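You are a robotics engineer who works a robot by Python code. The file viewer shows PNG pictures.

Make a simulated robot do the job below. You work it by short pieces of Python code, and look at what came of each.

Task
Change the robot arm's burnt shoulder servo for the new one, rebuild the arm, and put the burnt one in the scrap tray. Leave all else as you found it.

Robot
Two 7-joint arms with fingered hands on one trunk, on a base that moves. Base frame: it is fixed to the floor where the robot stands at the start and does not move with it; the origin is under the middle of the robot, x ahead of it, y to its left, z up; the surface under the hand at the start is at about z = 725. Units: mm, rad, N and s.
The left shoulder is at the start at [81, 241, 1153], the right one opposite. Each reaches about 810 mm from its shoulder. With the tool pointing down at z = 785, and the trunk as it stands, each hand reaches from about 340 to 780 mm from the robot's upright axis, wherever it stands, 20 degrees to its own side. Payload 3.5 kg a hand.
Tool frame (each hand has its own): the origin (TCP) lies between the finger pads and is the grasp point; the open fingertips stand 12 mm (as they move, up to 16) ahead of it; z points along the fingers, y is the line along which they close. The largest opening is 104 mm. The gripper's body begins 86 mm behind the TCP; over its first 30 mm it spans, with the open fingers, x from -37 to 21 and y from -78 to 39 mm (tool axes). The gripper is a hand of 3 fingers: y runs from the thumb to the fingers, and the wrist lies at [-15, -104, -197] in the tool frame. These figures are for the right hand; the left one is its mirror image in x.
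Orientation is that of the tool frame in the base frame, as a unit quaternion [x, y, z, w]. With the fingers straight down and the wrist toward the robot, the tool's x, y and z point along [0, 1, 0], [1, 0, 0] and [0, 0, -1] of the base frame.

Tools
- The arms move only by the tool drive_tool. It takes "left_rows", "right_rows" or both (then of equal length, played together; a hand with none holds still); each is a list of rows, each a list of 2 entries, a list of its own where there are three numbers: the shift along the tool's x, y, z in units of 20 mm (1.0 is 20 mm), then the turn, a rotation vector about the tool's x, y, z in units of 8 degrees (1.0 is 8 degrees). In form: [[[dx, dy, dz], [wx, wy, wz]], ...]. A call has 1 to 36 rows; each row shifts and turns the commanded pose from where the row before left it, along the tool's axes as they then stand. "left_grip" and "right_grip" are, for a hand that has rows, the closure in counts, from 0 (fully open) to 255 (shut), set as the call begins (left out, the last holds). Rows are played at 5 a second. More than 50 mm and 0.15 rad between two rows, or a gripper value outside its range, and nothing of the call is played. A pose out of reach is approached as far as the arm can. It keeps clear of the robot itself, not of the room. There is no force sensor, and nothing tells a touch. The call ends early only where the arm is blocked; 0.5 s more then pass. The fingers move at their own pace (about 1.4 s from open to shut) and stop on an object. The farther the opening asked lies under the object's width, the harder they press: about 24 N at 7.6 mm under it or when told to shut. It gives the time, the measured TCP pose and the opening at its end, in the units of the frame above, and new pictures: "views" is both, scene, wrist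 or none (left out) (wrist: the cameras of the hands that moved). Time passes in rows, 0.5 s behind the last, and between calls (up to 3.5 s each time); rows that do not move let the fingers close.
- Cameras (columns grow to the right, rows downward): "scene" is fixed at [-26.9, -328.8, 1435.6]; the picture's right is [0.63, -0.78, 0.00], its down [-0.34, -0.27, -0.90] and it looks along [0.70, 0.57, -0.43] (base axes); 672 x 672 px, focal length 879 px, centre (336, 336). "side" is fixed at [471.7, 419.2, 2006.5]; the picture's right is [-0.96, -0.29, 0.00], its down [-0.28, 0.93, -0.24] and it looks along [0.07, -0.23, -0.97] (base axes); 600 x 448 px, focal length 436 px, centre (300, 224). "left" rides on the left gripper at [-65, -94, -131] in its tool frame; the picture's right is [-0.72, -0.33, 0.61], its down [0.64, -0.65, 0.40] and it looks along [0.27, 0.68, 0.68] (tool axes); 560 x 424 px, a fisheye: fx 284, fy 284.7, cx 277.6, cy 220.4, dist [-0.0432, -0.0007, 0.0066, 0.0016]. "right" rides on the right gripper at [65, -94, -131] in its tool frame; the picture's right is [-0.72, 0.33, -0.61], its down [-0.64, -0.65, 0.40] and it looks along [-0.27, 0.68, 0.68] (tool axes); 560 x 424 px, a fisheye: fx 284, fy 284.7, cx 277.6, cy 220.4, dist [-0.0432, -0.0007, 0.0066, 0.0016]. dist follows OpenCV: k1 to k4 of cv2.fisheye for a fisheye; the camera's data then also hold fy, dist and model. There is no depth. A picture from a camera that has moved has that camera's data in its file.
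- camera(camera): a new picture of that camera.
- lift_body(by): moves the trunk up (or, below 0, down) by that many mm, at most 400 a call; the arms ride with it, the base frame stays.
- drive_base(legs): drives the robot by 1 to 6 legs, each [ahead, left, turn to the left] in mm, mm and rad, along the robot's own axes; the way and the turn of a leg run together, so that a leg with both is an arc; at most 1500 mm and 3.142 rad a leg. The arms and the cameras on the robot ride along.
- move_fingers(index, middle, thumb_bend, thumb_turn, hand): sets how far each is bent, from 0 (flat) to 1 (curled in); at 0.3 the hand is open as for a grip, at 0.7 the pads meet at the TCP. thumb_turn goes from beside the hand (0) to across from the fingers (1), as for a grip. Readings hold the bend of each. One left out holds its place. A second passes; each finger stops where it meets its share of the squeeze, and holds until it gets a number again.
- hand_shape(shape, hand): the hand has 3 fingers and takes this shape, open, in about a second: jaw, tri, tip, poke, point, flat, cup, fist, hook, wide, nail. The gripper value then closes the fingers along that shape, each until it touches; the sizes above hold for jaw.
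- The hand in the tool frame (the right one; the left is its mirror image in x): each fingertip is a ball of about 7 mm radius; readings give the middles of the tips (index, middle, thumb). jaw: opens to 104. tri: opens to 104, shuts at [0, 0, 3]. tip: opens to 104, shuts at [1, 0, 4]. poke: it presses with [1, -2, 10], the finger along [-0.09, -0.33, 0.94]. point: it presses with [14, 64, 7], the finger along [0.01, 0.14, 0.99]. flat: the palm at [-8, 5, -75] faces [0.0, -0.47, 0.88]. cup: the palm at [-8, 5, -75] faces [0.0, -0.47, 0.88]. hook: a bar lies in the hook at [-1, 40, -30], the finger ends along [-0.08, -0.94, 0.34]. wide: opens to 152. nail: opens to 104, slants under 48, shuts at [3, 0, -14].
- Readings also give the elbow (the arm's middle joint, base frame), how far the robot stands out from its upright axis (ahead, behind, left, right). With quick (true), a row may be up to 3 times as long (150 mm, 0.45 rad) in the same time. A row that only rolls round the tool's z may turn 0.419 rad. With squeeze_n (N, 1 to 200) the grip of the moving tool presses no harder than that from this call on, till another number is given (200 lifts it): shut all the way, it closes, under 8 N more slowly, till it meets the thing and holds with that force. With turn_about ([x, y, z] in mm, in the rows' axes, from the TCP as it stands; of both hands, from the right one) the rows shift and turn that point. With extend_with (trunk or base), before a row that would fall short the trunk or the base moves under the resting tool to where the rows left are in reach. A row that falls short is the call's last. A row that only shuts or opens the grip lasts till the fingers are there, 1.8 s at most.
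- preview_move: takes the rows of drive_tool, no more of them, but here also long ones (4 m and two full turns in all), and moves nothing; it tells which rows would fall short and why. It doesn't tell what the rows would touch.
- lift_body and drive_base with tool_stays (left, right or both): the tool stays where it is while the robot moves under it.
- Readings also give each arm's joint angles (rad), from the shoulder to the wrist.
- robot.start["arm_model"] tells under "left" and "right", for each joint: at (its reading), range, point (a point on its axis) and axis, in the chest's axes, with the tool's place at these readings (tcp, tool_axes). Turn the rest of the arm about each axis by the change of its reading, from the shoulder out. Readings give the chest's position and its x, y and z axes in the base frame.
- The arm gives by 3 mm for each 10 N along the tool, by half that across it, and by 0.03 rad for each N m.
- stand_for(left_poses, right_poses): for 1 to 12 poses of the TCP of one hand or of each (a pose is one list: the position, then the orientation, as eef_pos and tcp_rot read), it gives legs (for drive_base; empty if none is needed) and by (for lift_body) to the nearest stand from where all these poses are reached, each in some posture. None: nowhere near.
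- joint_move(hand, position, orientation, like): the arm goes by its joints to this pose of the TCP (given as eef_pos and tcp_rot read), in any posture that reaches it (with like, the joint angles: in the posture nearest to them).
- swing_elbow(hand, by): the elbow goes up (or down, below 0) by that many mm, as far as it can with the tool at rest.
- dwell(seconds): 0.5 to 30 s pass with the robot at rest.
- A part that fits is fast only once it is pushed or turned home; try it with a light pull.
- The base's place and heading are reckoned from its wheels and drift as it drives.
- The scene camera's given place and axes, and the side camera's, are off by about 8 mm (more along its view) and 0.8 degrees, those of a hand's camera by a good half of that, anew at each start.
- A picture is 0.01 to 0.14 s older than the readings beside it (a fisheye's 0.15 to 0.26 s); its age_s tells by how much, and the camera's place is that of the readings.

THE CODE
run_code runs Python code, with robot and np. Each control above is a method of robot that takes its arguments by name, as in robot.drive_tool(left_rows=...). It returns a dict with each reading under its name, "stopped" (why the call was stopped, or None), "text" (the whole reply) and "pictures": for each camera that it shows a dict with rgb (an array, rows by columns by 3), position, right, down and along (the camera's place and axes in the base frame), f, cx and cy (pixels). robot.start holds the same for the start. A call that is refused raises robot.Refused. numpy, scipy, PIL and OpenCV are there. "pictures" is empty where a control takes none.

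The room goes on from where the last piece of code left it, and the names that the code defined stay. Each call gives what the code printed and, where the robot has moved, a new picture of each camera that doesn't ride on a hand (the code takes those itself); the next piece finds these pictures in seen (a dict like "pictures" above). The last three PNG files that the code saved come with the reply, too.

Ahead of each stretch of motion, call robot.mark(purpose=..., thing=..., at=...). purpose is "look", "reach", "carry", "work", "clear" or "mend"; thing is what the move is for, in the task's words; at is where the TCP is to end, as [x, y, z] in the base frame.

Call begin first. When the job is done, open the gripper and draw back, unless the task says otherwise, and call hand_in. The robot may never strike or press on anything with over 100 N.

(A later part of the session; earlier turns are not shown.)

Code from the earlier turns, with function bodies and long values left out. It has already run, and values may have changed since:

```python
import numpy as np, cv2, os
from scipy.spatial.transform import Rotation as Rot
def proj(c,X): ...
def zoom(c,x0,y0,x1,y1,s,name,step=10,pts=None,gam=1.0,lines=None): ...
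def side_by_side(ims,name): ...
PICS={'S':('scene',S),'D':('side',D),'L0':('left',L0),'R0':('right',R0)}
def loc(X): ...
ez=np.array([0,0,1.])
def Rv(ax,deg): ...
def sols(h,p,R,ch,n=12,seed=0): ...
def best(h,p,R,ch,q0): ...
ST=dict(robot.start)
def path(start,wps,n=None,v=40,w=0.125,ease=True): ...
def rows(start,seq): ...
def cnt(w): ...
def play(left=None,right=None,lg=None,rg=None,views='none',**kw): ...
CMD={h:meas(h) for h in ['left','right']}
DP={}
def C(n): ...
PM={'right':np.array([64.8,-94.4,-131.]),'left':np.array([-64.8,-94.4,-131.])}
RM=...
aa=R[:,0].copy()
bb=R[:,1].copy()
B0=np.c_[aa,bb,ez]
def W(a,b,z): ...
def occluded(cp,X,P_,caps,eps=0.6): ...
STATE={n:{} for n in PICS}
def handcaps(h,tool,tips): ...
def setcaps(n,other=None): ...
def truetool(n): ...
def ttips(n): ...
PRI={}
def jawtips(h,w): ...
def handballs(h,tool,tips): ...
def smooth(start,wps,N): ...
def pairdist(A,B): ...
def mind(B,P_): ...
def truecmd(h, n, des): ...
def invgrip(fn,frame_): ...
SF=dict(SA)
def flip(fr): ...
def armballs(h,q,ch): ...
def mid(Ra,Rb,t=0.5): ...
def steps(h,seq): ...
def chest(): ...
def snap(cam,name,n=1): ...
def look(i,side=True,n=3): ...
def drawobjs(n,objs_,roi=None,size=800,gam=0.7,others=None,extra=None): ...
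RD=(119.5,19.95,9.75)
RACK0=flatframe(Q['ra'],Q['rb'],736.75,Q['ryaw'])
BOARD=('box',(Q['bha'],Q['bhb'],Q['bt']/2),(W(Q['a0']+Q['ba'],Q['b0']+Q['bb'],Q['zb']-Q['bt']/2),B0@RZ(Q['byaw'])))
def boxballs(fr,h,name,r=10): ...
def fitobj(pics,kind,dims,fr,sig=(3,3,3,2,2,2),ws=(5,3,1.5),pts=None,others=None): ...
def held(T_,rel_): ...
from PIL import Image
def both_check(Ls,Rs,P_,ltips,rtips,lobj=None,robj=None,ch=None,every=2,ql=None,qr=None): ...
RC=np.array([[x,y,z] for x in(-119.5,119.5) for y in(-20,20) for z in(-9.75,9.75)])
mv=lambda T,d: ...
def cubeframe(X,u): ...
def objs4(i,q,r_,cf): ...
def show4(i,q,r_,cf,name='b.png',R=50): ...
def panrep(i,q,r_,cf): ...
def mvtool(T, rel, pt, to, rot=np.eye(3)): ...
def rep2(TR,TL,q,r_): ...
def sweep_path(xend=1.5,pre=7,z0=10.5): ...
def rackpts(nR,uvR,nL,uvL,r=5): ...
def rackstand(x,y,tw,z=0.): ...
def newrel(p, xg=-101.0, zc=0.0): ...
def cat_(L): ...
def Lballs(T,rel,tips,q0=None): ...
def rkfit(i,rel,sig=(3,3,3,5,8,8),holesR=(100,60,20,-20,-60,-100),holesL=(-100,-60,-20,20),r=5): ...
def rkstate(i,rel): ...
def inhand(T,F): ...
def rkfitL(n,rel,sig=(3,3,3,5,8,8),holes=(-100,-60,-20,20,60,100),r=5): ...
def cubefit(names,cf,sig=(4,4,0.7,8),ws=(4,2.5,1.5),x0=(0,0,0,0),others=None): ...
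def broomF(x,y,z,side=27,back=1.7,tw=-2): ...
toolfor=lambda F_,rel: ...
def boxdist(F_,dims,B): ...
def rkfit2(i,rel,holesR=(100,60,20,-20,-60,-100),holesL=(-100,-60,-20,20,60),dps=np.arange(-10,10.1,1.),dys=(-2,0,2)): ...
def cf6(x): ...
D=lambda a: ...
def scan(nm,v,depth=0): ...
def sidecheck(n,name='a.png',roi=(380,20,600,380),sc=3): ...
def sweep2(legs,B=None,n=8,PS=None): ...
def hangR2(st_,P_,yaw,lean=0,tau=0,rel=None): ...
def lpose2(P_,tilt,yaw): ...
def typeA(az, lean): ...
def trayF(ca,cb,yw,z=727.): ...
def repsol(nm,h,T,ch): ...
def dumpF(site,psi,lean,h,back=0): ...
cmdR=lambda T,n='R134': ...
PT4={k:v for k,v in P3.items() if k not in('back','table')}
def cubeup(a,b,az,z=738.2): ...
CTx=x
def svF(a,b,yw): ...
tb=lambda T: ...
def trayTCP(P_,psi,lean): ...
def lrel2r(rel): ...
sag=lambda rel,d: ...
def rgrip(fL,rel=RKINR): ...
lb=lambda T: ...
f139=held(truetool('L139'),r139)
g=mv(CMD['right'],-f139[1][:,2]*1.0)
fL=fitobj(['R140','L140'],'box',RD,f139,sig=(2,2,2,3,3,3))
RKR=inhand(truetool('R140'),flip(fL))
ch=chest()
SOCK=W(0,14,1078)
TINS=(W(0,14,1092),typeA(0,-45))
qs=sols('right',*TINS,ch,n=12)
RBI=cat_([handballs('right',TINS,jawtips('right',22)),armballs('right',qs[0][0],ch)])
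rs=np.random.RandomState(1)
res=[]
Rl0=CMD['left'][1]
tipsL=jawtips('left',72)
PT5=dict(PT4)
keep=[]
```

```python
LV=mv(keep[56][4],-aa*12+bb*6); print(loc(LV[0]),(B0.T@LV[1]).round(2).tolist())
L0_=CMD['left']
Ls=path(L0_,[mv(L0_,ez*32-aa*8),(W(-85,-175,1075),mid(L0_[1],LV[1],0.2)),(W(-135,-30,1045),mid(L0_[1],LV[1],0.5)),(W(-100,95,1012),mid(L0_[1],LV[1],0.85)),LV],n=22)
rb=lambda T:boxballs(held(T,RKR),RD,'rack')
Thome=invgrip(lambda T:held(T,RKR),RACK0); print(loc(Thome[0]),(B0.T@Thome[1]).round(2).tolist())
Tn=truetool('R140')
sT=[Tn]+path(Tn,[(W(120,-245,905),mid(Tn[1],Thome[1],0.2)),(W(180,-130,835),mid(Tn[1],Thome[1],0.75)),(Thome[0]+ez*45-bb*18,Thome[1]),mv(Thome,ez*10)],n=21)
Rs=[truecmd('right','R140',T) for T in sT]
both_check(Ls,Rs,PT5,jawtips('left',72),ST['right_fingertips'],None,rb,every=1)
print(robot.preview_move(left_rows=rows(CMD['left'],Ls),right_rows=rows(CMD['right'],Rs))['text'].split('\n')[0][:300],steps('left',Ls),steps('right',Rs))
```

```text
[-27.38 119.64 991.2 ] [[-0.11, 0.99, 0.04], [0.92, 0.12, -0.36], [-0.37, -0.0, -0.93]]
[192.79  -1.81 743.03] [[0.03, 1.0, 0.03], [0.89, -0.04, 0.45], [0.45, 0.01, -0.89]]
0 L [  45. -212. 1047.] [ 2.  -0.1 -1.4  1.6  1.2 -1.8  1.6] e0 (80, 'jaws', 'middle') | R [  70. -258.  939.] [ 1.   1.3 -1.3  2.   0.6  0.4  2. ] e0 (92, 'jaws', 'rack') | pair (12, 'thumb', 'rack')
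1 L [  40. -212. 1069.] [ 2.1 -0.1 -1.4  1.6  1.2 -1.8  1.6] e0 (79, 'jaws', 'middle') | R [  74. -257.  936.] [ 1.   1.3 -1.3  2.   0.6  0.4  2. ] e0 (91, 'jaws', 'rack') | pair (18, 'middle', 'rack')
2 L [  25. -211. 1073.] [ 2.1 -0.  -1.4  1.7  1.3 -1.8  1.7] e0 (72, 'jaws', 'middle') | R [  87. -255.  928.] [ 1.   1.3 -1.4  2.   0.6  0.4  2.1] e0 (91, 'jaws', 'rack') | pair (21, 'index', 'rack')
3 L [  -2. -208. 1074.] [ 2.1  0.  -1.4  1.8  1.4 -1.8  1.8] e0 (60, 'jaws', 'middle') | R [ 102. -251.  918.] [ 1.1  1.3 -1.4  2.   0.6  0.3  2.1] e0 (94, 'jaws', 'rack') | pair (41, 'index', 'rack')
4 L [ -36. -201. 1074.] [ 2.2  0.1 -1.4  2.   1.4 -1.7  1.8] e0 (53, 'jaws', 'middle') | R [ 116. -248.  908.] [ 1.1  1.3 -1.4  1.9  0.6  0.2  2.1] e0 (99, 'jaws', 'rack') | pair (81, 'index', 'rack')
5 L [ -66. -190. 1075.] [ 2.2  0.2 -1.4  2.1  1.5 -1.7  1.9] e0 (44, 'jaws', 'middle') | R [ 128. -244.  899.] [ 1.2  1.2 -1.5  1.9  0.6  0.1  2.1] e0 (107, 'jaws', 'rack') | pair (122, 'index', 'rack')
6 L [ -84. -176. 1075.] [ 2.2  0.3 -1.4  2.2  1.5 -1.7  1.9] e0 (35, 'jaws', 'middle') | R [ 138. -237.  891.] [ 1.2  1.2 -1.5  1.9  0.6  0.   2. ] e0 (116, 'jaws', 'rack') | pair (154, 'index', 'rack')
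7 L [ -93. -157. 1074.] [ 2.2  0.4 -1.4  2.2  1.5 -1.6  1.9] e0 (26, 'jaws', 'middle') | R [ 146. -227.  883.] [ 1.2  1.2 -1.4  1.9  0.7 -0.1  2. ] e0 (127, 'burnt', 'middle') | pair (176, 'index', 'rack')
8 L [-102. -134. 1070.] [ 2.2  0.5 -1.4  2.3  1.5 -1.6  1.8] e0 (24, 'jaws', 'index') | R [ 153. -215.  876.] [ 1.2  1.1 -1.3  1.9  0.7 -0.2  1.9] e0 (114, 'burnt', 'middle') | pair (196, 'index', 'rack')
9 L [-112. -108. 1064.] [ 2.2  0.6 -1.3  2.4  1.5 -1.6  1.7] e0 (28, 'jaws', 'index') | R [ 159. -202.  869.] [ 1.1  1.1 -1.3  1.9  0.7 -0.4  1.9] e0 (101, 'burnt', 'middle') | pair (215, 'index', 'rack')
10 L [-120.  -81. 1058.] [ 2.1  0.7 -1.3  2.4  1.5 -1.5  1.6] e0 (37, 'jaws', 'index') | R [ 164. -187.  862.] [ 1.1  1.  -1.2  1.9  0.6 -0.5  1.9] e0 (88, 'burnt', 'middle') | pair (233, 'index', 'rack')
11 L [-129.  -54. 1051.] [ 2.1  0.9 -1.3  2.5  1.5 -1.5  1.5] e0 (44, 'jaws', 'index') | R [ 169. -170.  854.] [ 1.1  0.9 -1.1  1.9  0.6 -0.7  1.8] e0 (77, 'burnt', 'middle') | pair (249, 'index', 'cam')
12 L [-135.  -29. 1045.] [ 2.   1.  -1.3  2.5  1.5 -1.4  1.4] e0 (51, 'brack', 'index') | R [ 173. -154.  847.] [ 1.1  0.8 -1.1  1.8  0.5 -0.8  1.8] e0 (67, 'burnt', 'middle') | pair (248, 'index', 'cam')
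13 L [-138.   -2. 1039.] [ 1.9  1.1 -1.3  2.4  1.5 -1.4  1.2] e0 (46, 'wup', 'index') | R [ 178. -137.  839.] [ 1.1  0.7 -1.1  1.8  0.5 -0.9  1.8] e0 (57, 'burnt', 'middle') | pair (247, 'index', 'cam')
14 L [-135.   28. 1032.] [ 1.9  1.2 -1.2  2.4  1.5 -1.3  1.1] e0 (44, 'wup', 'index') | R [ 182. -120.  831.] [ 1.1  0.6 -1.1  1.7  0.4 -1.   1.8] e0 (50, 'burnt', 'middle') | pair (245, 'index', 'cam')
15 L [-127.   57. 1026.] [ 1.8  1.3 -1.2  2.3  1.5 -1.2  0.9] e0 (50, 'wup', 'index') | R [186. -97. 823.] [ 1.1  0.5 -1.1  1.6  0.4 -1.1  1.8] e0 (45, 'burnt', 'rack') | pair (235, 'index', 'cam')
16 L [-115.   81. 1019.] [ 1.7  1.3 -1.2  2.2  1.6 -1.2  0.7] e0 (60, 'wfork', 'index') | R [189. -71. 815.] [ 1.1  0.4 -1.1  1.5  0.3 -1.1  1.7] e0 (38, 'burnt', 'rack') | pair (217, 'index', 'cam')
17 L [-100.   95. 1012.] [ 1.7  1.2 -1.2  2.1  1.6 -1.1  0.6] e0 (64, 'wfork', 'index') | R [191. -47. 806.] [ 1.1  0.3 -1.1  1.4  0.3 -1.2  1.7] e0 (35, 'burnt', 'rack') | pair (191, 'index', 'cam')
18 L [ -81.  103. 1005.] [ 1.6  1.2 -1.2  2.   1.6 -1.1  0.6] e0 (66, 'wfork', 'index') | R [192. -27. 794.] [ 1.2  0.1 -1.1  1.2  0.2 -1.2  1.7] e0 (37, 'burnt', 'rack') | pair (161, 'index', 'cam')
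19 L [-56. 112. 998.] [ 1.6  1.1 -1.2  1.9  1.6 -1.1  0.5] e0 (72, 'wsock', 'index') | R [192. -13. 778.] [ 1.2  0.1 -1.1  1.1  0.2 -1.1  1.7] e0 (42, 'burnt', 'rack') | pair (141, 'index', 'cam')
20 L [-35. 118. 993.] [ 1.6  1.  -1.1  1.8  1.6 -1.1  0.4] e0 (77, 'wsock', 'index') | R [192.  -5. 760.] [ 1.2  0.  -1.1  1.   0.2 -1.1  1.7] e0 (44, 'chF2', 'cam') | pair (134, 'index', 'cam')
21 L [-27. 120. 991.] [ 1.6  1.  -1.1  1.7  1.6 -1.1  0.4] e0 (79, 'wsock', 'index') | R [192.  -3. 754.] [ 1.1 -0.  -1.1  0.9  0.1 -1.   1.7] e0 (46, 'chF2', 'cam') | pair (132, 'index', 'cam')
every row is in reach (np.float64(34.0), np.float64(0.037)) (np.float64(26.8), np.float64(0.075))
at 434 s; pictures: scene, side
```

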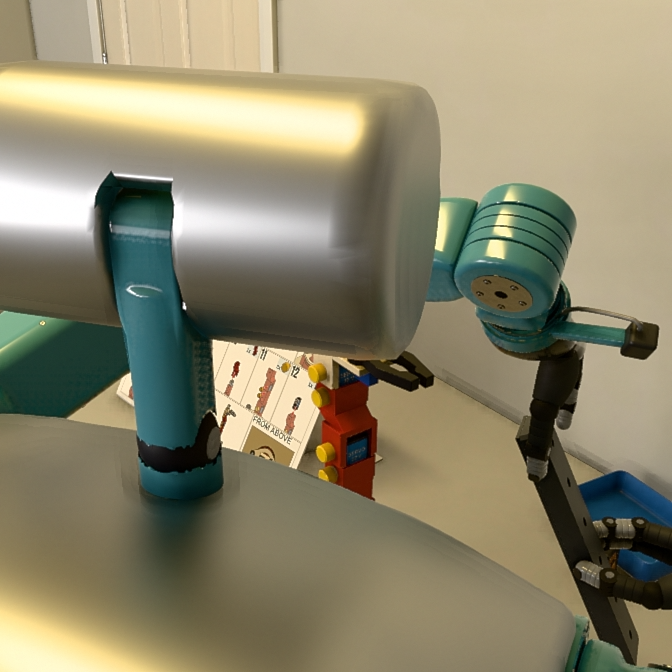

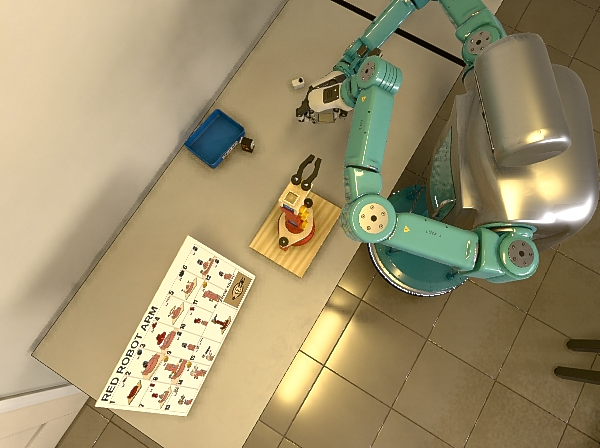

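```python
Ls=path(L0_,[mv(L0_,ez*40-aa*5),(W(-25,-185,1120),mid(L0_[1],LV[1],0.15)),(W(-80,-80,1140),mid(L0_[1],LV[1],0.4)),(W(-90,35,1130),mid(L0_[1],LV[1],0.65)),(W(-65,120,1070),mid(L0_[1],LV[1],0.9)),LV],n=22)
sT=[Tn]*2+path(Tn,[(W(115,-255,900),mid(Tn[1],Thome[1],0.2)),(W(180,-130,835),mid(Tn[1],Thome[1],0.75)),(Thome[0]+ez*45-bb*18,Thome[1]),mv(Thome,ez*10)],n=20)
Rs=[truecmd('right','R140',T) for T in sT]
both_check(Ls,Rs,PT5,jawtips('left',72),ST['right_fingertips'],None,rb,every=1)
print(robot.preview_move(left_rows=rows(CMD['left'],Ls),right_rows=rows(CMD['right'],Rs))['text'].split('\n')[0][:300],steps('left',Ls),steps('right',Rs))
```

```text
0 L [  45. -212. 1047.] [ 2.  -0.1 -1.4  1.6  1.2 -1.8  1.6] e0 (80, 'jaws', 'middle') | R [  70. -258.  939.] [ 1.   1.3 -1.3  2.   0.6  0.4  2. ] e0 (92, 'jaws', 'rack') | pair (12, 'thumb', 'rack')
1 L [  43. -212. 1069.] [ 2.1 -0.1 -1.4  1.6  1.2 -1.8  1.6] e0 (81, 'jaws', 'middle') | R [  70. -258.  939.] [ 1.   1.3 -1.3  2.   0.6  0.4  2. ] e0 (92, 'jaws', 'rack') | pair (20, 'thumb', 'rack')
2 L [  34. -211. 1089.] [ 2.1 -0.1 -1.4  1.6  1.3 -1.8  1.6] e0 (79, 'jaws', 'middle') | R [  74. -259.  936.] [ 1.   1.3 -1.3  2.   0.6  0.4  2. ] e0 (93, 'jaws', 'rack') | pair (33, 'middle', 'rack')
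3 L [   9. -204. 1105.] [ 2.2  0.  -1.3  1.7  1.4 -1.8  1.7] e0 (68, 'jaws', 'middle') | R [  86. -260.  925.] [ 1.   1.3 -1.4  2.   0.6  0.4  2.1] e0 (96, 'jaws', 'rack') | pair (57, 'index', 'rack')
4 L [ -17. -191. 1117.] [ 2.2  0.1 -1.3  1.8  1.5 -1.8  1.7] e0 (59, 'jaws', 'middle') | R [ 100. -259.  912.] [ 1.   1.3 -1.4  2.   0.6  0.3  2.1] e0 (102, 'jaws', 'rack') | pair (93, 'index', 'rack')
5 L [ -33. -175. 1124.] [ 2.2  0.2 -1.3  1.9  1.5 -1.7  1.7] e0 (52, 'jaws', 'middle') | R [ 114. -257.  901.] [ 1.1  1.3 -1.4  2.   0.6  0.2  2.1] e0 (108, 'jaws', 'rack') | pair (127, 'index', 'rack')
6 L [ -48. -153. 1131.] [ 2.3  0.3 -1.3  2.   1.5 -1.7  1.7] e0 (46, 'jaws', 'middle') | R [ 125. -252.  892.] [ 1.1  1.3 -1.5  1.9  0.6  0.1  2.1] e0 (115, 'jaws', 'rack') | pair (159, 'index', 'rack')
7 L [ -62. -128. 1136.] [ 2.3  0.4 -1.3  2.   1.6 -1.7  1.6] e0 (46, 'jaws', 'middle') | R [ 135. -244.  884.] [ 1.2  1.2 -1.5  1.9  0.6  0.   2. ] e0 (123, 'jaws', 'rack') | pair (191, 'index', 'rack')
8 L [ -73. -101. 1139.] [ 2.2  0.5 -1.3  2.1  1.6 -1.6  1.5] e0 (50, 'jaws', 'middle') | R [ 144. -232.  876.] [ 1.1  1.2 -1.4  1.9  0.7 -0.1  1.9] e0 (126, 'burnt', 'middle') | pair (219, 'index', 'rack')
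9 L [ -81.  -74. 1140.] [ 2.2  0.6 -1.2  2.1  1.6 -1.6  1.4] e0 (53, 'jaws', 'middle') | R [ 152. -217.  869.] [ 1.1  1.1 -1.3  1.9  0.7 -0.3  1.9] e0 (111, 'burnt', 'middle') | pair (241, 'index', 'rack')
10 L [ -86.  -46. 1139.] [ 2.2  0.7 -1.2  2.1  1.6 -1.6  1.3] e0 (44, 'top', 'middle') | R [ 159. -200.  863.] [ 1.1  1.  -1.2  1.9  0.7 -0.4  1.9] e0 (96, 'burnt', 'middle') | pair (261, 'index', 'rack')
11 L [ -89.  -18. 1137.] [ 2.1  0.8 -1.2  2.1  1.6 -1.6  1.2] e0 (39, 'top', 'index') | R [ 165. -182.  856.] [ 1.1  0.9 -1.2  1.9  0.6 -0.6  1.8] e0 (83, 'burnt', 'middle') | pair (278, 'index', 'rack')
12 L [ -90.   10. 1134.] [ 2.1  0.9 -1.2  2.1  1.6 -1.5  1.1] e0 (37, 'top', 'index') | R [ 171. -163.  849.] [ 1.1  0.8 -1.1  1.9  0.6 -0.7  1.8] e0 (72, 'burnt', 'middle') | pair (290, 'index', 'cam')
13 L [ -90.   36. 1130.] [ 2.   1.  -1.1  2.   1.7 -1.5  1. ] e0 (35, 'top', 'index') | R [ 176. -144.  842.] [ 1.1  0.7 -1.1  1.8  0.5 -0.9  1.8] e0 (61, 'burnt', 'middle') | pair (284, 'index', 'cam')
14 L [ -88.   62. 1121.] [ 2.   1.  -1.1  2.   1.7 -1.5  0.8] e0 (42, 'top', 'index') | R [ 181. -126.  833.] [ 1.1  0.6 -1.1  1.7  0.5 -1.   1.8] e0 (52, 'burnt', 'middle') | pair (277, 'index', 'cam')
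15 L [ -82.   90. 1106.] [ 1.9  1.1 -1.1  1.9  1.7 -1.4  0.7] e0 (58, 'top', 'index') | R [ 185. -103.  825.] [ 1.1  0.5 -1.1  1.7  0.4 -1.1  1.8] e0 (47, 'burnt', 'rack') | pair (265, 'index', 'cam')
16 L [ -74.  112. 1087.] [ 1.8  1.1 -1.1  1.8  1.7 -1.3  0.6] e0 (76, 'top', 'index') | R [188. -76. 817.] [ 1.1  0.4 -1.1  1.5  0.4 -1.1  1.7] e0 (39, 'burnt', 'rack') | pair (243, 'index', 'cam')
17 L [ -63.  120. 1067.] [ 1.7  1.1 -1.1  1.8  1.7 -1.3  0.5] e0 (82, 'brack', 'index') | R [191. -50. 807.] [ 1.1  0.3 -1.1  1.4  0.3 -1.1  1.7] e0 (35, 'burnt', 'rack') | pair (210, 'index', 'cam')
18 L [ -52.  123. 1045.] [ 1.7  1.1 -1.1  1.8  1.7 -1.3  0.5] e0 (84, 'brack', 'index') | R [192. -28. 796.] [ 1.2  0.2 -1.1  1.2  0.2 -1.2  1.7] e0 (36, 'burnt', 'rack') | pair (175, 'index', 'cam')
19 L [ -40.  123. 1019.] [ 1.6  1.  -1.1  1.7  1.6 -1.2  0.4] e0 (83, 'wfork', 'index') | R [192. -13. 779.] [ 1.2  0.1 -1.1  1.1  0.2 -1.1  1.7] e0 (42, 'burnt', 'rack') | pair (150, 'index', 'cam')
20 L [-31. 121. 998.] [ 1.6  1.  -1.1  1.7  1.6 -1.2  0.4] e0 (80, 'wsock', 'index') | R [192.  -5. 761.] [ 1.2  0.  -1.1  1.   0.2 -1.1  1.7] e0 (44, 'chF2', 'cam') | pair (137, 'index', 'cam')
21 L [-27. 120. 991.] [ 1.5  1.  -1.1  1.7  1.6 -1.1  0.4] e0 (79, 'wsock', 'index') | R [192.  -3. 754.] [ 1.1 -0.  -1.1  0.9  0.1 -1.   1.7] e0 (46, 'chF2', 'cam') | pair (132, 'index', 'cam')
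every row is in reach (np.float64(32.1), np.float64(0.034)) (np.float64(27.9), np.float64(0.079))
at 434 s; pictures: scene, side
```

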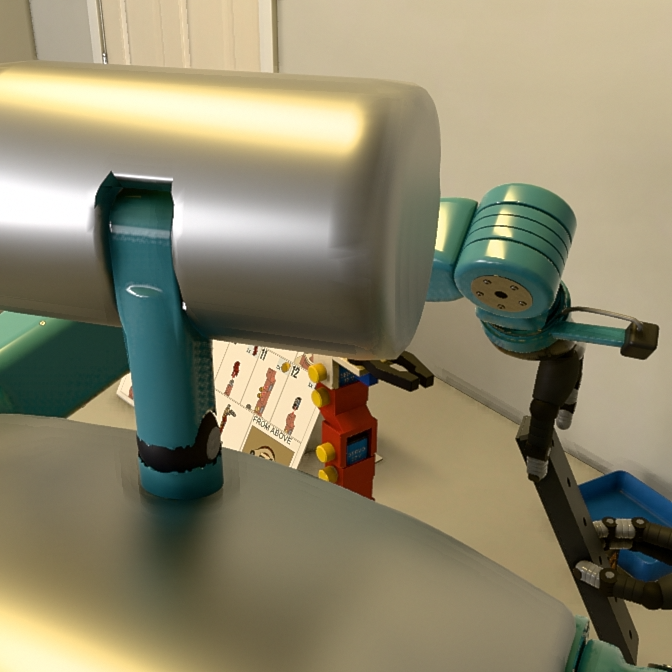

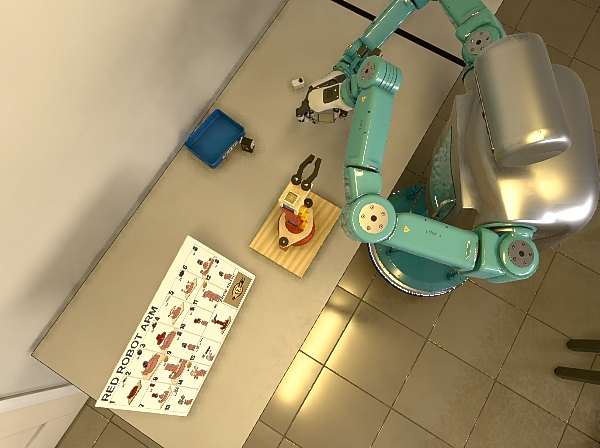

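```python
robot.mark(purpose='carry',thing='rack: back to its place',at=list(map(float,Thome[0])))
r=play(left=Ls,right=Rs)
look(141,side=True)
fR=fitobj(['R141'],'box',RD,held(truetool('R141'),RKR),sig=(2,2,2,2,2,2)); RKR2=inhand(truetool('R141'),fR); print(loc(fR[0]),(B0.T@fR[1]).round(3),np.sort((fR[0]+RC@fR[1].T)[:,2])[:4]-727)
side_by_side([Image.fromarray(PICS['L141'][1]['rgb']).resize((840,636)),drawobjs('R141',[('box',RD,fR),BOARD],roi=(0,0,560,424),size=840)],'a.png')
```

```text
t 439.0 stopped None
left loc [-26.29 118.4  990.4 ] err(loc) [ 1.09 -1.24 -0.8 ] rot err deg [ 0.11  0.24 -0.07] w 72.3 tips [[-6.2, 43.3, 4.4], [10.7, 42.7, 3.6], [0.1, -44.6, 3.0]] q [1.623, 1.012, -1.196, 1.717, 1.646, -1.11, 0.408] el [-409.  205. 1099.]
right loc [191.42  -0.59 754.9 ] err(loc) [-0.59  2.28  0.65] rot err deg [ 0.24 -0.05  0.06] w 32.8 tips [[5.4, 23.0, 3.3], [-11.1, 22.5, 4.1], [0.3, -27.1, 3.2]] q [1.391, 0.052, -1.606, 0.953, 0.489, -0.956, 2.004] el [  27. -367. 1000.]
fit [-2.5  -4.22  3.05 -1.81  1.65 -0.94] sd [0.57 1.04 0.87 0.64 0.53 0.4 ] n 63 med 0.17
[186.84   7.49 751.4 ] [[ 0.03  1.    0.03]
 [ 1.   -0.03  0.03]
 [-0.03 -0.03  1.  ]] [10.82 11.86 17.46 18.5 ]
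at 439 s; pictures: scene, side, a.png
```

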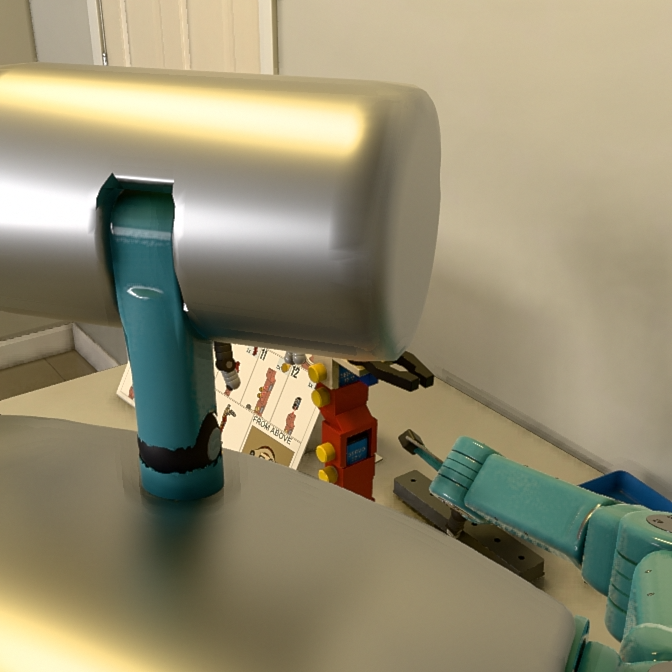

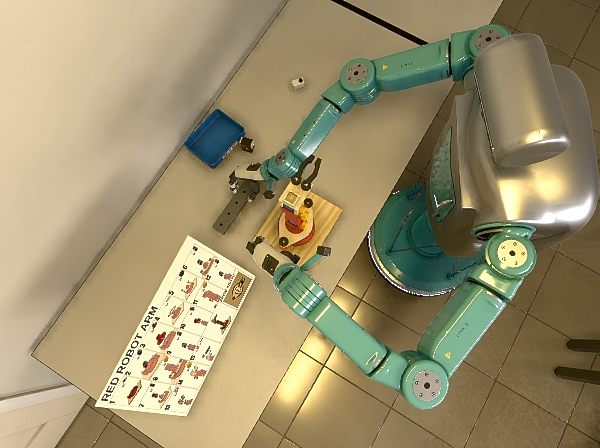

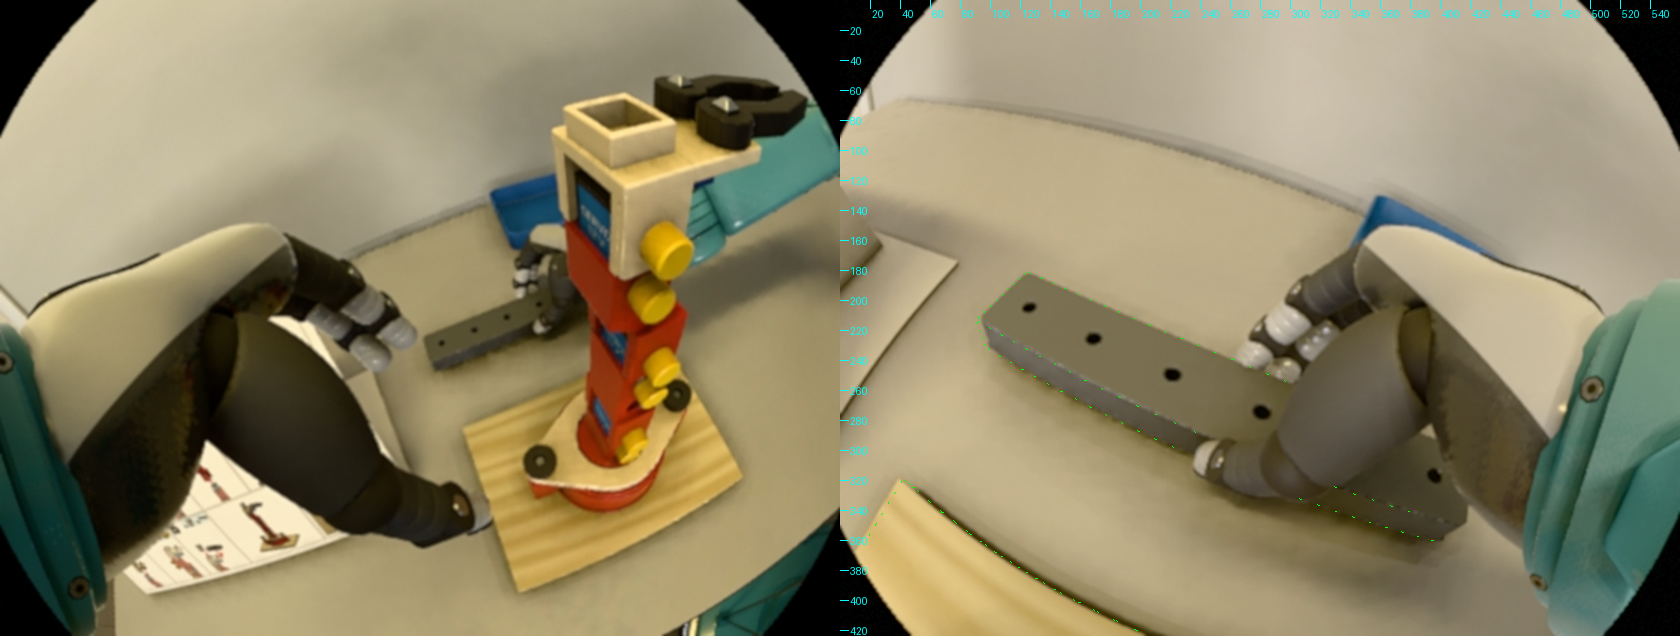

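```python
g=truecmd('right','R141',(Thome[0]+ez*0.3,Rv(aa,0.7)@Thome[1])); print((loc(g[0])-loc(CMD['right'][0])).round(1))
r=play(right=smooth(CMD['right'],[g],4))
robot.mark(purpose='clear',thing='rack',at=list(map(float,g[0]+ez*60-bb*40)))
r=play(right=[g]*2,rg=cnt(62))
look(142,side=True)
fR=fitobj(['R142','L142'],'box',RD,RACK0,sig=(3,3,1,0.5,0.5,2)); print(loc(fR[0]),(B0.T@fR[1]).round(3),((ttips('R142')-fR[0])@fR[1]).round(1).tolist())
side_by_side([drawobjs('L142',[('box',RD,fR)],size=700),drawobjs('R142',[('box',RD,fR)],size=840)],'a.png')
```

```text
[  1.5  -2.  -11.3]
t 440.1 stopped None
right loc [192.93  -2.89 742.8 ] err(loc) [-0.56  1.94 -0.17] rot err deg [-0.28 -0.03 -0.11] w 32.8 tips [[5.4, 23.0, 3.3], [-11.1, 22.5, 4.1], [0.3, -27.1, 3.2]] q [1.37, 0.042, -1.606, 0.916, 0.471, -0.934, 2.011] el [  22. -363.  998.]
t 441.6 stopped None
right loc [193.    -3.18 743.3 ] err(loc) [-0.49  1.65  0.33] rot err deg [-0.28 -0.03 -0.11] w 62.1 tips [[6.5, 38.6, 3.5], [-10.7, 38.5, 4.3], [0.8, -39.0, 3.3]] q [1.37, 0.042, -1.606, 0.918, 0.471, -0.934, 2.011] el [  22. -363.  998.]
fit [ 0.08 -1.25 -0.16  0.17 -0.12 -1.38] sd [0.24 0.34 0.42 0.27 0.33 0.16] n 148 med 0.34
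[190.95   8.47 736.59] [[ 0.04  1.   -0.  ]
 [ 1.   -0.04 -0.  ]
 [ 0.    0.    1.  ]] [[-3.6, 41.1, 7.4], [-18.6, 41.1, -1.0], [-8.8, -36.4, 4.1]]
at 442 s; pictures: scene, side, a.png
```

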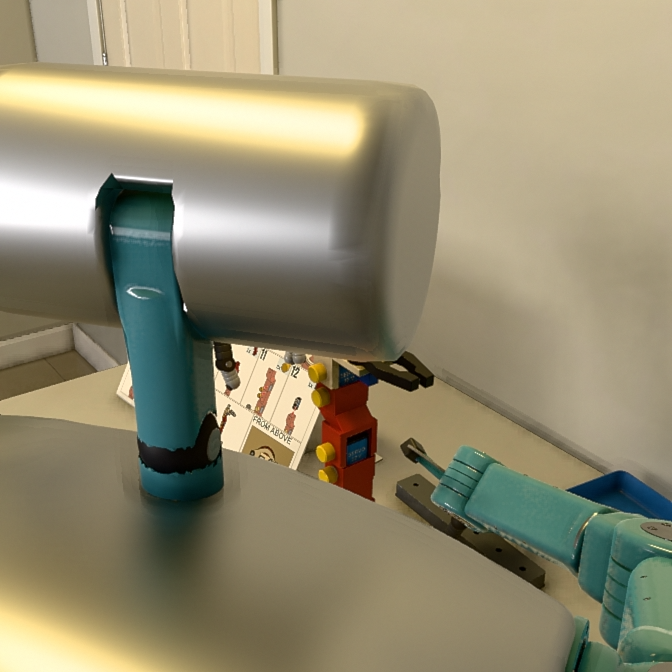

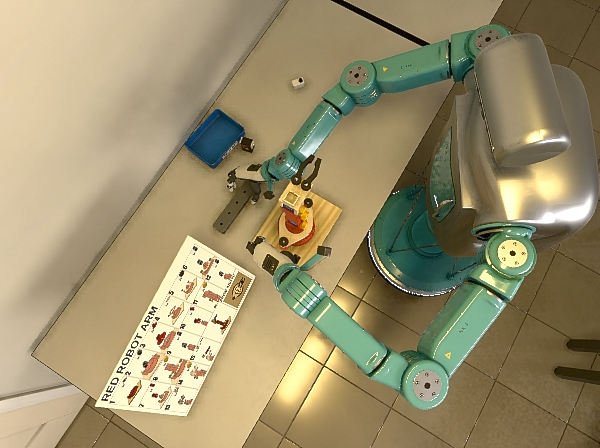

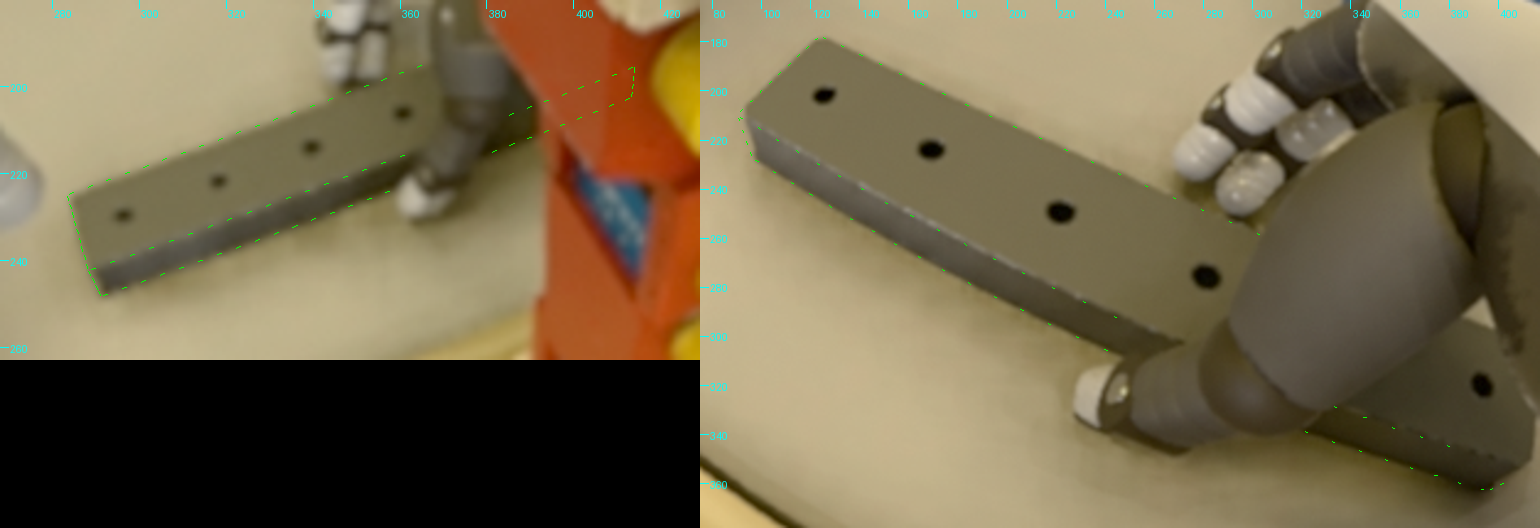

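```python
c=snap('left','L143',8); STATE['L143']=dict(SF); PRI['L143']=PRI['L142'].copy(); DP['L143']=DP['L142'].copy(); setcaps('L143',['R142'])
a=zoom(C('L143'),360,40,500,140,8,None,gam=0.9,step=10); a.save('a.png')
b1=zoom(C('S'),305,280,415,400,6,None,gam=0.9,step=20); b2=zoom(C('S110'),305,280,415,400,6,None,gam=0.9,step=20); side_by_side([b1,b2],'b.png')
u=proj(C('L2'),W(0,14,1080))[0]; print(u)
for n in PICS:
    if n[0] in 'LR' and n[1:].isdigit() and int(n[1:])<40:
        cam=C(n); X=W(0,14,1085); uv=proj(cam,X)[0]; d=np.linalg.norm(X-cam['position'])
        if (X-cam['position'])@cam['along']>0 and 10<uv[0]<550 and 10<uv[1]<414: print(n,uv.round(),round(d),loc(cam['position']).round())
```

```text
[491.94  93.37]
L0 [443. 150.] 427 [-245.   98. 1424.]
R0 [ 48. 177.] 378 [ -67. -175. 1405.]
R1 [367. 384.] 393 [-274.  -94.  825.]
R2 [393. 383.] 378 [-196. -100.  783.]
L2 [495.  89.] 205 [-90. 171. 989.]
R3 [408. 381.] 364 [-170. -102.  785.]
R4 [409. 380.] 364 [-169. -101.  784.]
R5 [409. 380.] 365 [-170. -101.  783.]
R6 [400. 382.] 372 [-184. -102.  783.]
R7 [369. 385.] 397 [-232. -102.  784.]
R8 [367. 386.] 398 [-233. -101.  784.]
L8 [481.  16.] 167 [-89. 111. 983.]
R9 [368. 386.] 398 [-233. -102.  784.]
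L9 [448.  58.] 147 [ -89.  112. 1019.]
R10 [368. 386.] 398 [-233. -101.  784.]
L10 [448.  59.] 147 [ -89.  112. 1020.]
R11 [423. 398.] 383 [-166. -107.  762.]
L11 [502. 167.] 278 [ -90.  264. 1001.]
R12 [418. 398.] 384 [-173. -107.  764.]
L12 [502. 167.] 278 [ -90.  264. 1001.]
R13 [419. 398.] 384 [-172. -107.  763.]
L13 [502. 167.] 279 [ -90.  264. 1001.]
R14 [420. 398.] 383 [-170. -106.  763.]
R15 [402. 401.] 396 [-197. -107.  764.]
L15 [502. 167.] 278 [ -90.  264. 1001.]
L16 [503. 169.] 279 [ -89.  265. 1001.]
L20 [503. 169.] 279 [ -89.  265. 1001.]
R21 [541. 301.] 236 [-143.  -96.  932.]
L22 [501. 168.] 279 [ -89.  265. 1002.]
R26 [544. 296.] 245 [-148.  -93.  922.]
L26 [501. 166.] 279 [ -90.  265. 1002.]
R32 [429. 380.] 390 [-202.  -91.  768.]
L32 [501. 166.] 279 [ -90.  265. 1002.]
R33 [432. 381.] 389 [-183.  -89.  758.]
L33 [502. 166.] 279 [ -90.  265. 1001.]
L34 [502. 167.] 279 [ -89.  265. 1002.]
R34 [432. 380.] 388 [-182.  -90.  758.]
L35 [500. 166.] 280 [ -91.  266. 1002.]
L36 [501. 164.] 278 [ -90.  264. 1001.]
R36 [430. 382.] 389 [-183.  -89.  758.]
L37 [500. 168.] 280 [ -91.  266. 1002.]
L38 [501. 166.] 279 [ -90.  264. 1001.]
R38 [430. 382.] 389 [-183.  -89.  758.]
L39 [532. 364.] 118 [ -14.  126. 1052.]
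R39 [184. 314.] 186 [-165.  -73. 1085.]
at 442 s; pictures: a.png, b.png
```

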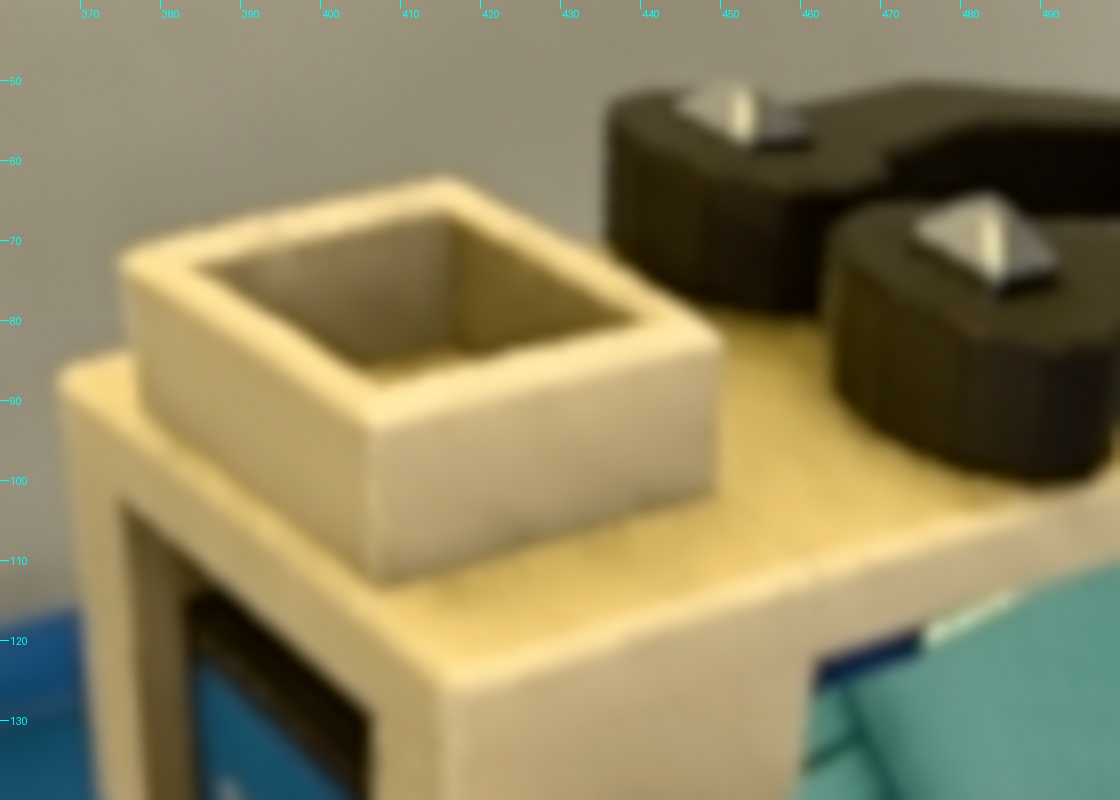

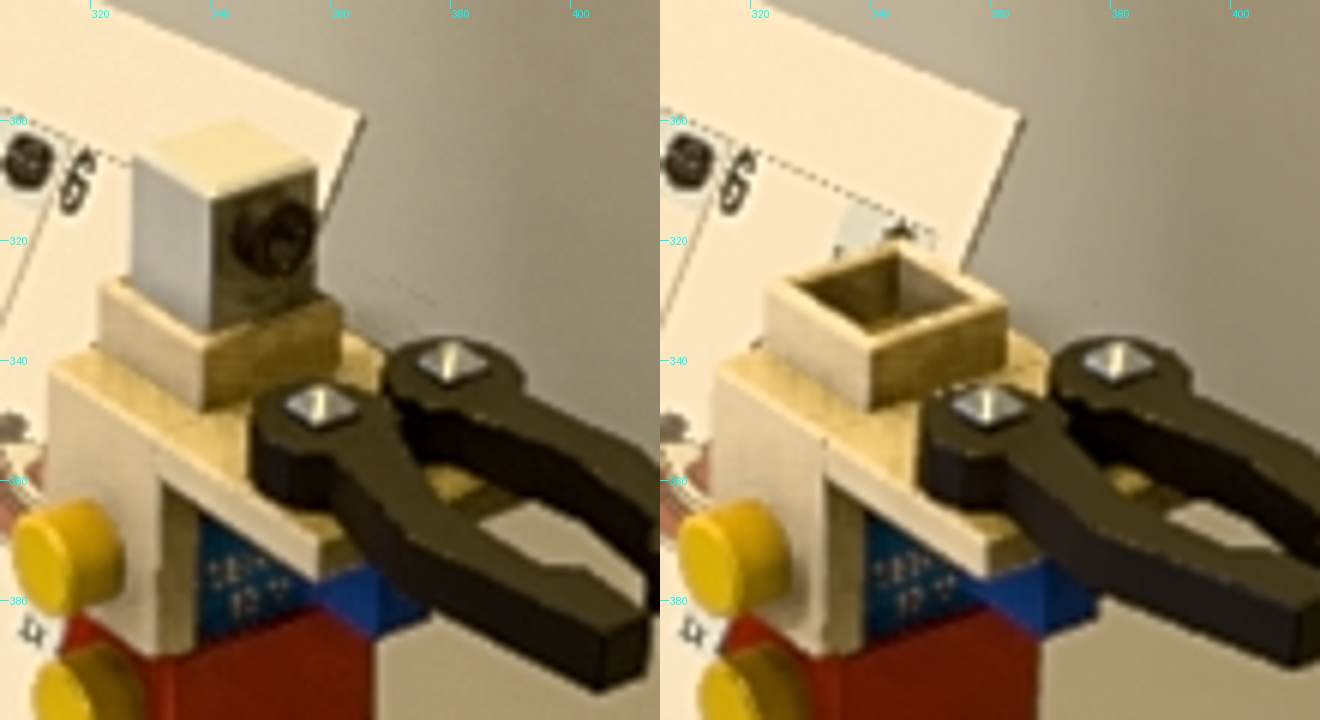

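```python
ims=[]
for n in('L9','L2','L39','R39','L40','R40','L41','R41'):
    if n in PICS:
        cam=C(n); u=proj(cam,W(0,14,1080))[0]; R_=55*150/np.linalg.norm(W(0,14,1080)-cam['position']); print(n,u.round(),loc(cam['position']).round())
        ims.append(zoom(cam,u[0]-R_,u[1]-R_,u[0]+R_,u[1]+R_,450/(2*R_),None,gam=0.9,step=20))
side_by_side(ims[:4],'a.png'); side_by_side(ims[4:],'b.png')
```

```text
L9 [443.  64.] [ -89.  112. 1019.]
L2 [492.  93.] [-90. 171. 989.]
L39 [521. 370.] [ -14.  126. 1052.]
R39 [191. 316.] [-165.  -73. 1085.]
L40 [521. 370.] [ -14.  127. 1052.]
R40 [256. 290.] [-115.  -26. 1105.]
L41 [520. 371.] [ -14.  126. 1053.]
R41 [254. 294.] [-112.  -27. 1104.]
at 442 s; pictures: a.png, b.png
```

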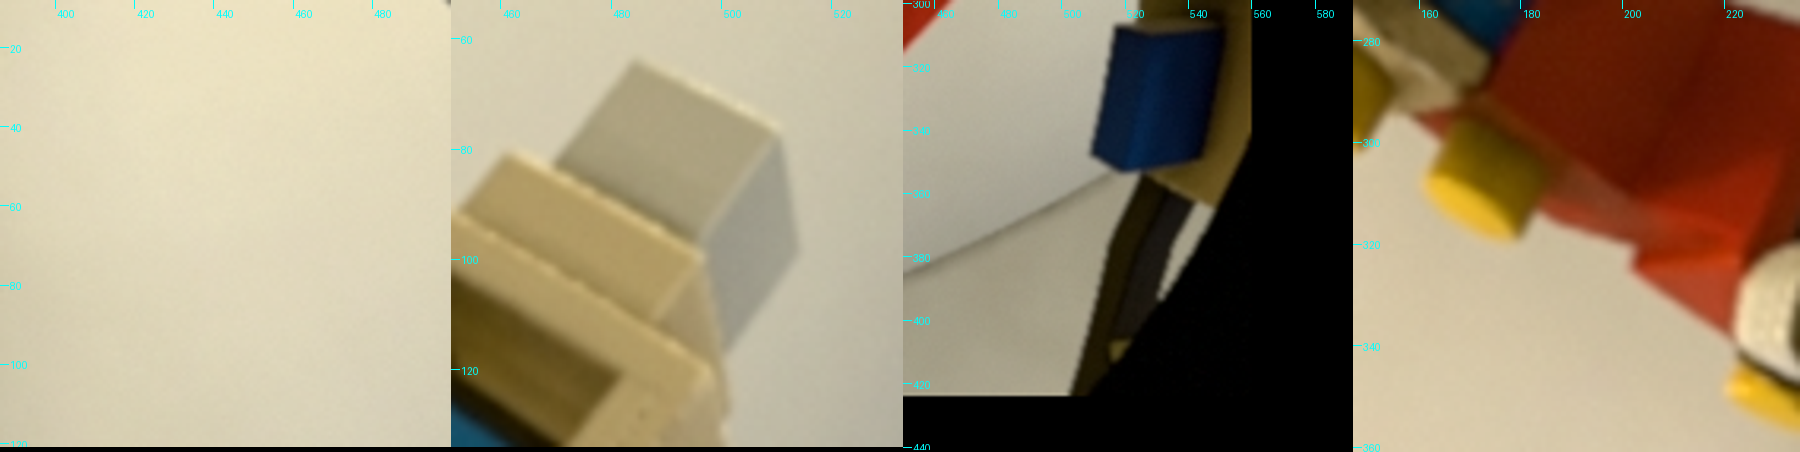

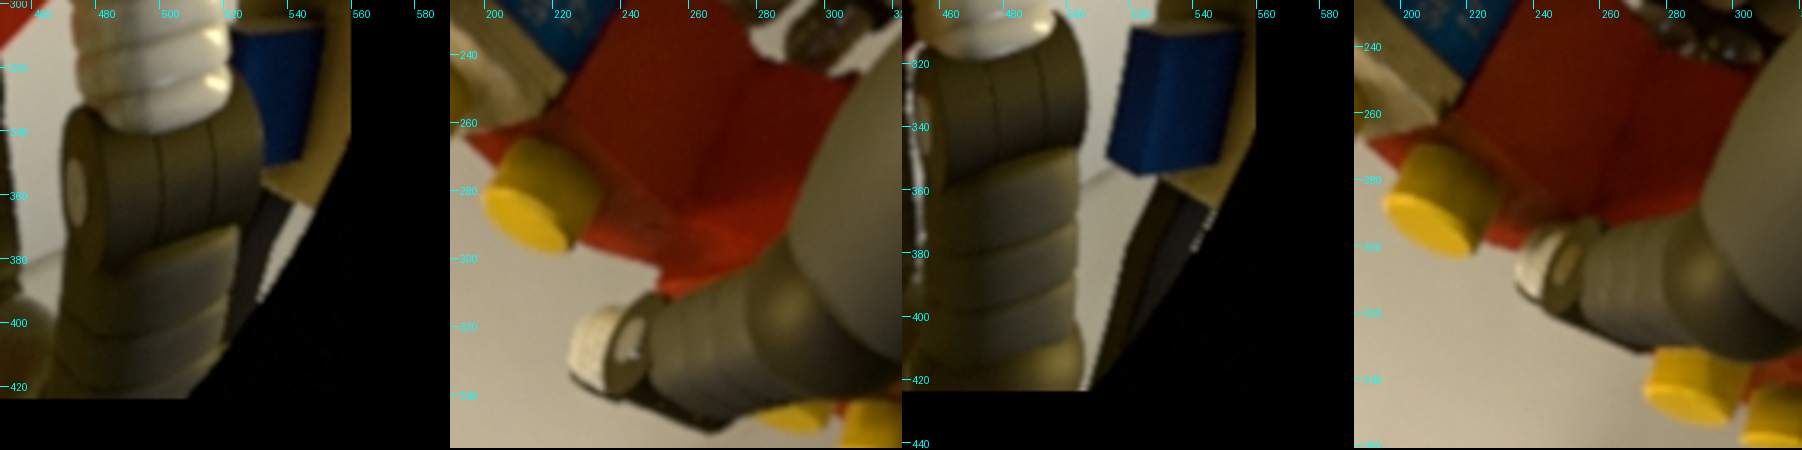

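```python
ch=chest(); TOPAZ=CTx[2]; print(TOPAZ)
repsol('pick2','right',(W(240,-422,742),typeA(TOPAZ+90-360,-38)),ch)
T2=(W(0,10,1095),typeA(180,52)); T1=(W(0,10,1090),typeA(0,-52))
for nm,T in(('fin2',T2),('fin1',T1)):
    for s in sols('right',*T,ch,n=24): print(nm,s[0].round(2),round(s[1],2),loc(s[2]).round(),loc(s[3]).round(),mind(armballs('right',s[0],ch),PT4))
    print(mind(handballs('right',T,jawtips('right',20)),PT4),pairdist(handballs('right',T,jawtips('right',20)),handballs('left',CMD['left'],ST['left_fingertips'])))
    cp=T[0]+T[1]@PM['right']; X=np.array([W(i*11,14+j*11,1076) for i in(-1,1) for j in(-1,1)]+[W(i*15,14+j*15,1075) for i in(-1,1) for j in(-1,1)])
    caps=handcaps('right',T,jawtips('right',20)); print(loc(cp).round(),'hidden R',occluded(cp,X,{},caps)*1,'hidden L',occluded(C('L143')['position'],X,{},caps)*1)
```

```text
231.0391555948274
pick2 [([0.1, 0.6, -0.1, 1.9, -0.1, -1.1, 1.8], 0.56, [-126.0, -654.0, 869.0]), ([0.1, 0.3, 0.1, 1.9, -0.1, -1.1, 1.4], 0.56, [-170.0, -581.0, 828.0])]
fin2 [ 1.84  0.24 -1.29  1.26 -0.83  1.12  1.15] 0.64 [  66. -401. 1146.] [ 104. -136. 1228.] (87, 'jaws', 'wrist')
fin2 [ 1.59  0.1  -0.83  1.26  1.85 -1.39 -1.84] 0.5 [  50. -368. 1082.] [ 104. -136. 1228.] (87, 'jaws', 'wrist')
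(16, 'brack', 'index') (101, 'middle', 'cam')
[  94. -133. 1125.] hidden R [0 0 0 0 0 0 0 0] hidden L [1 0 0 0 0 0 0 0]
fin1 [ 2.17  0.18 -1.66  1.93 -2.29  1.35 -0.39] 0.58 [  40. -392. 1231.] [-104. -155. 1200.] (60, 'jaws', 'wrist')
fin1 [ 1.46 -0.   -1.    1.93  0.33 -1.81  2.11] 0.2 [  26. -343. 1038.] [-104. -155. 1200.] (60, 'jaws', 'wrist')
(6, 'brack', 'middle') (106, 'index', 'index')
[ -94.  -53. 1222.] hidden R [1 1 1 0 1 0 1 0] hidden L [1 0 1 0 0 0 1 0]
at 442 s; pictures: none, as the robot has not moved
```

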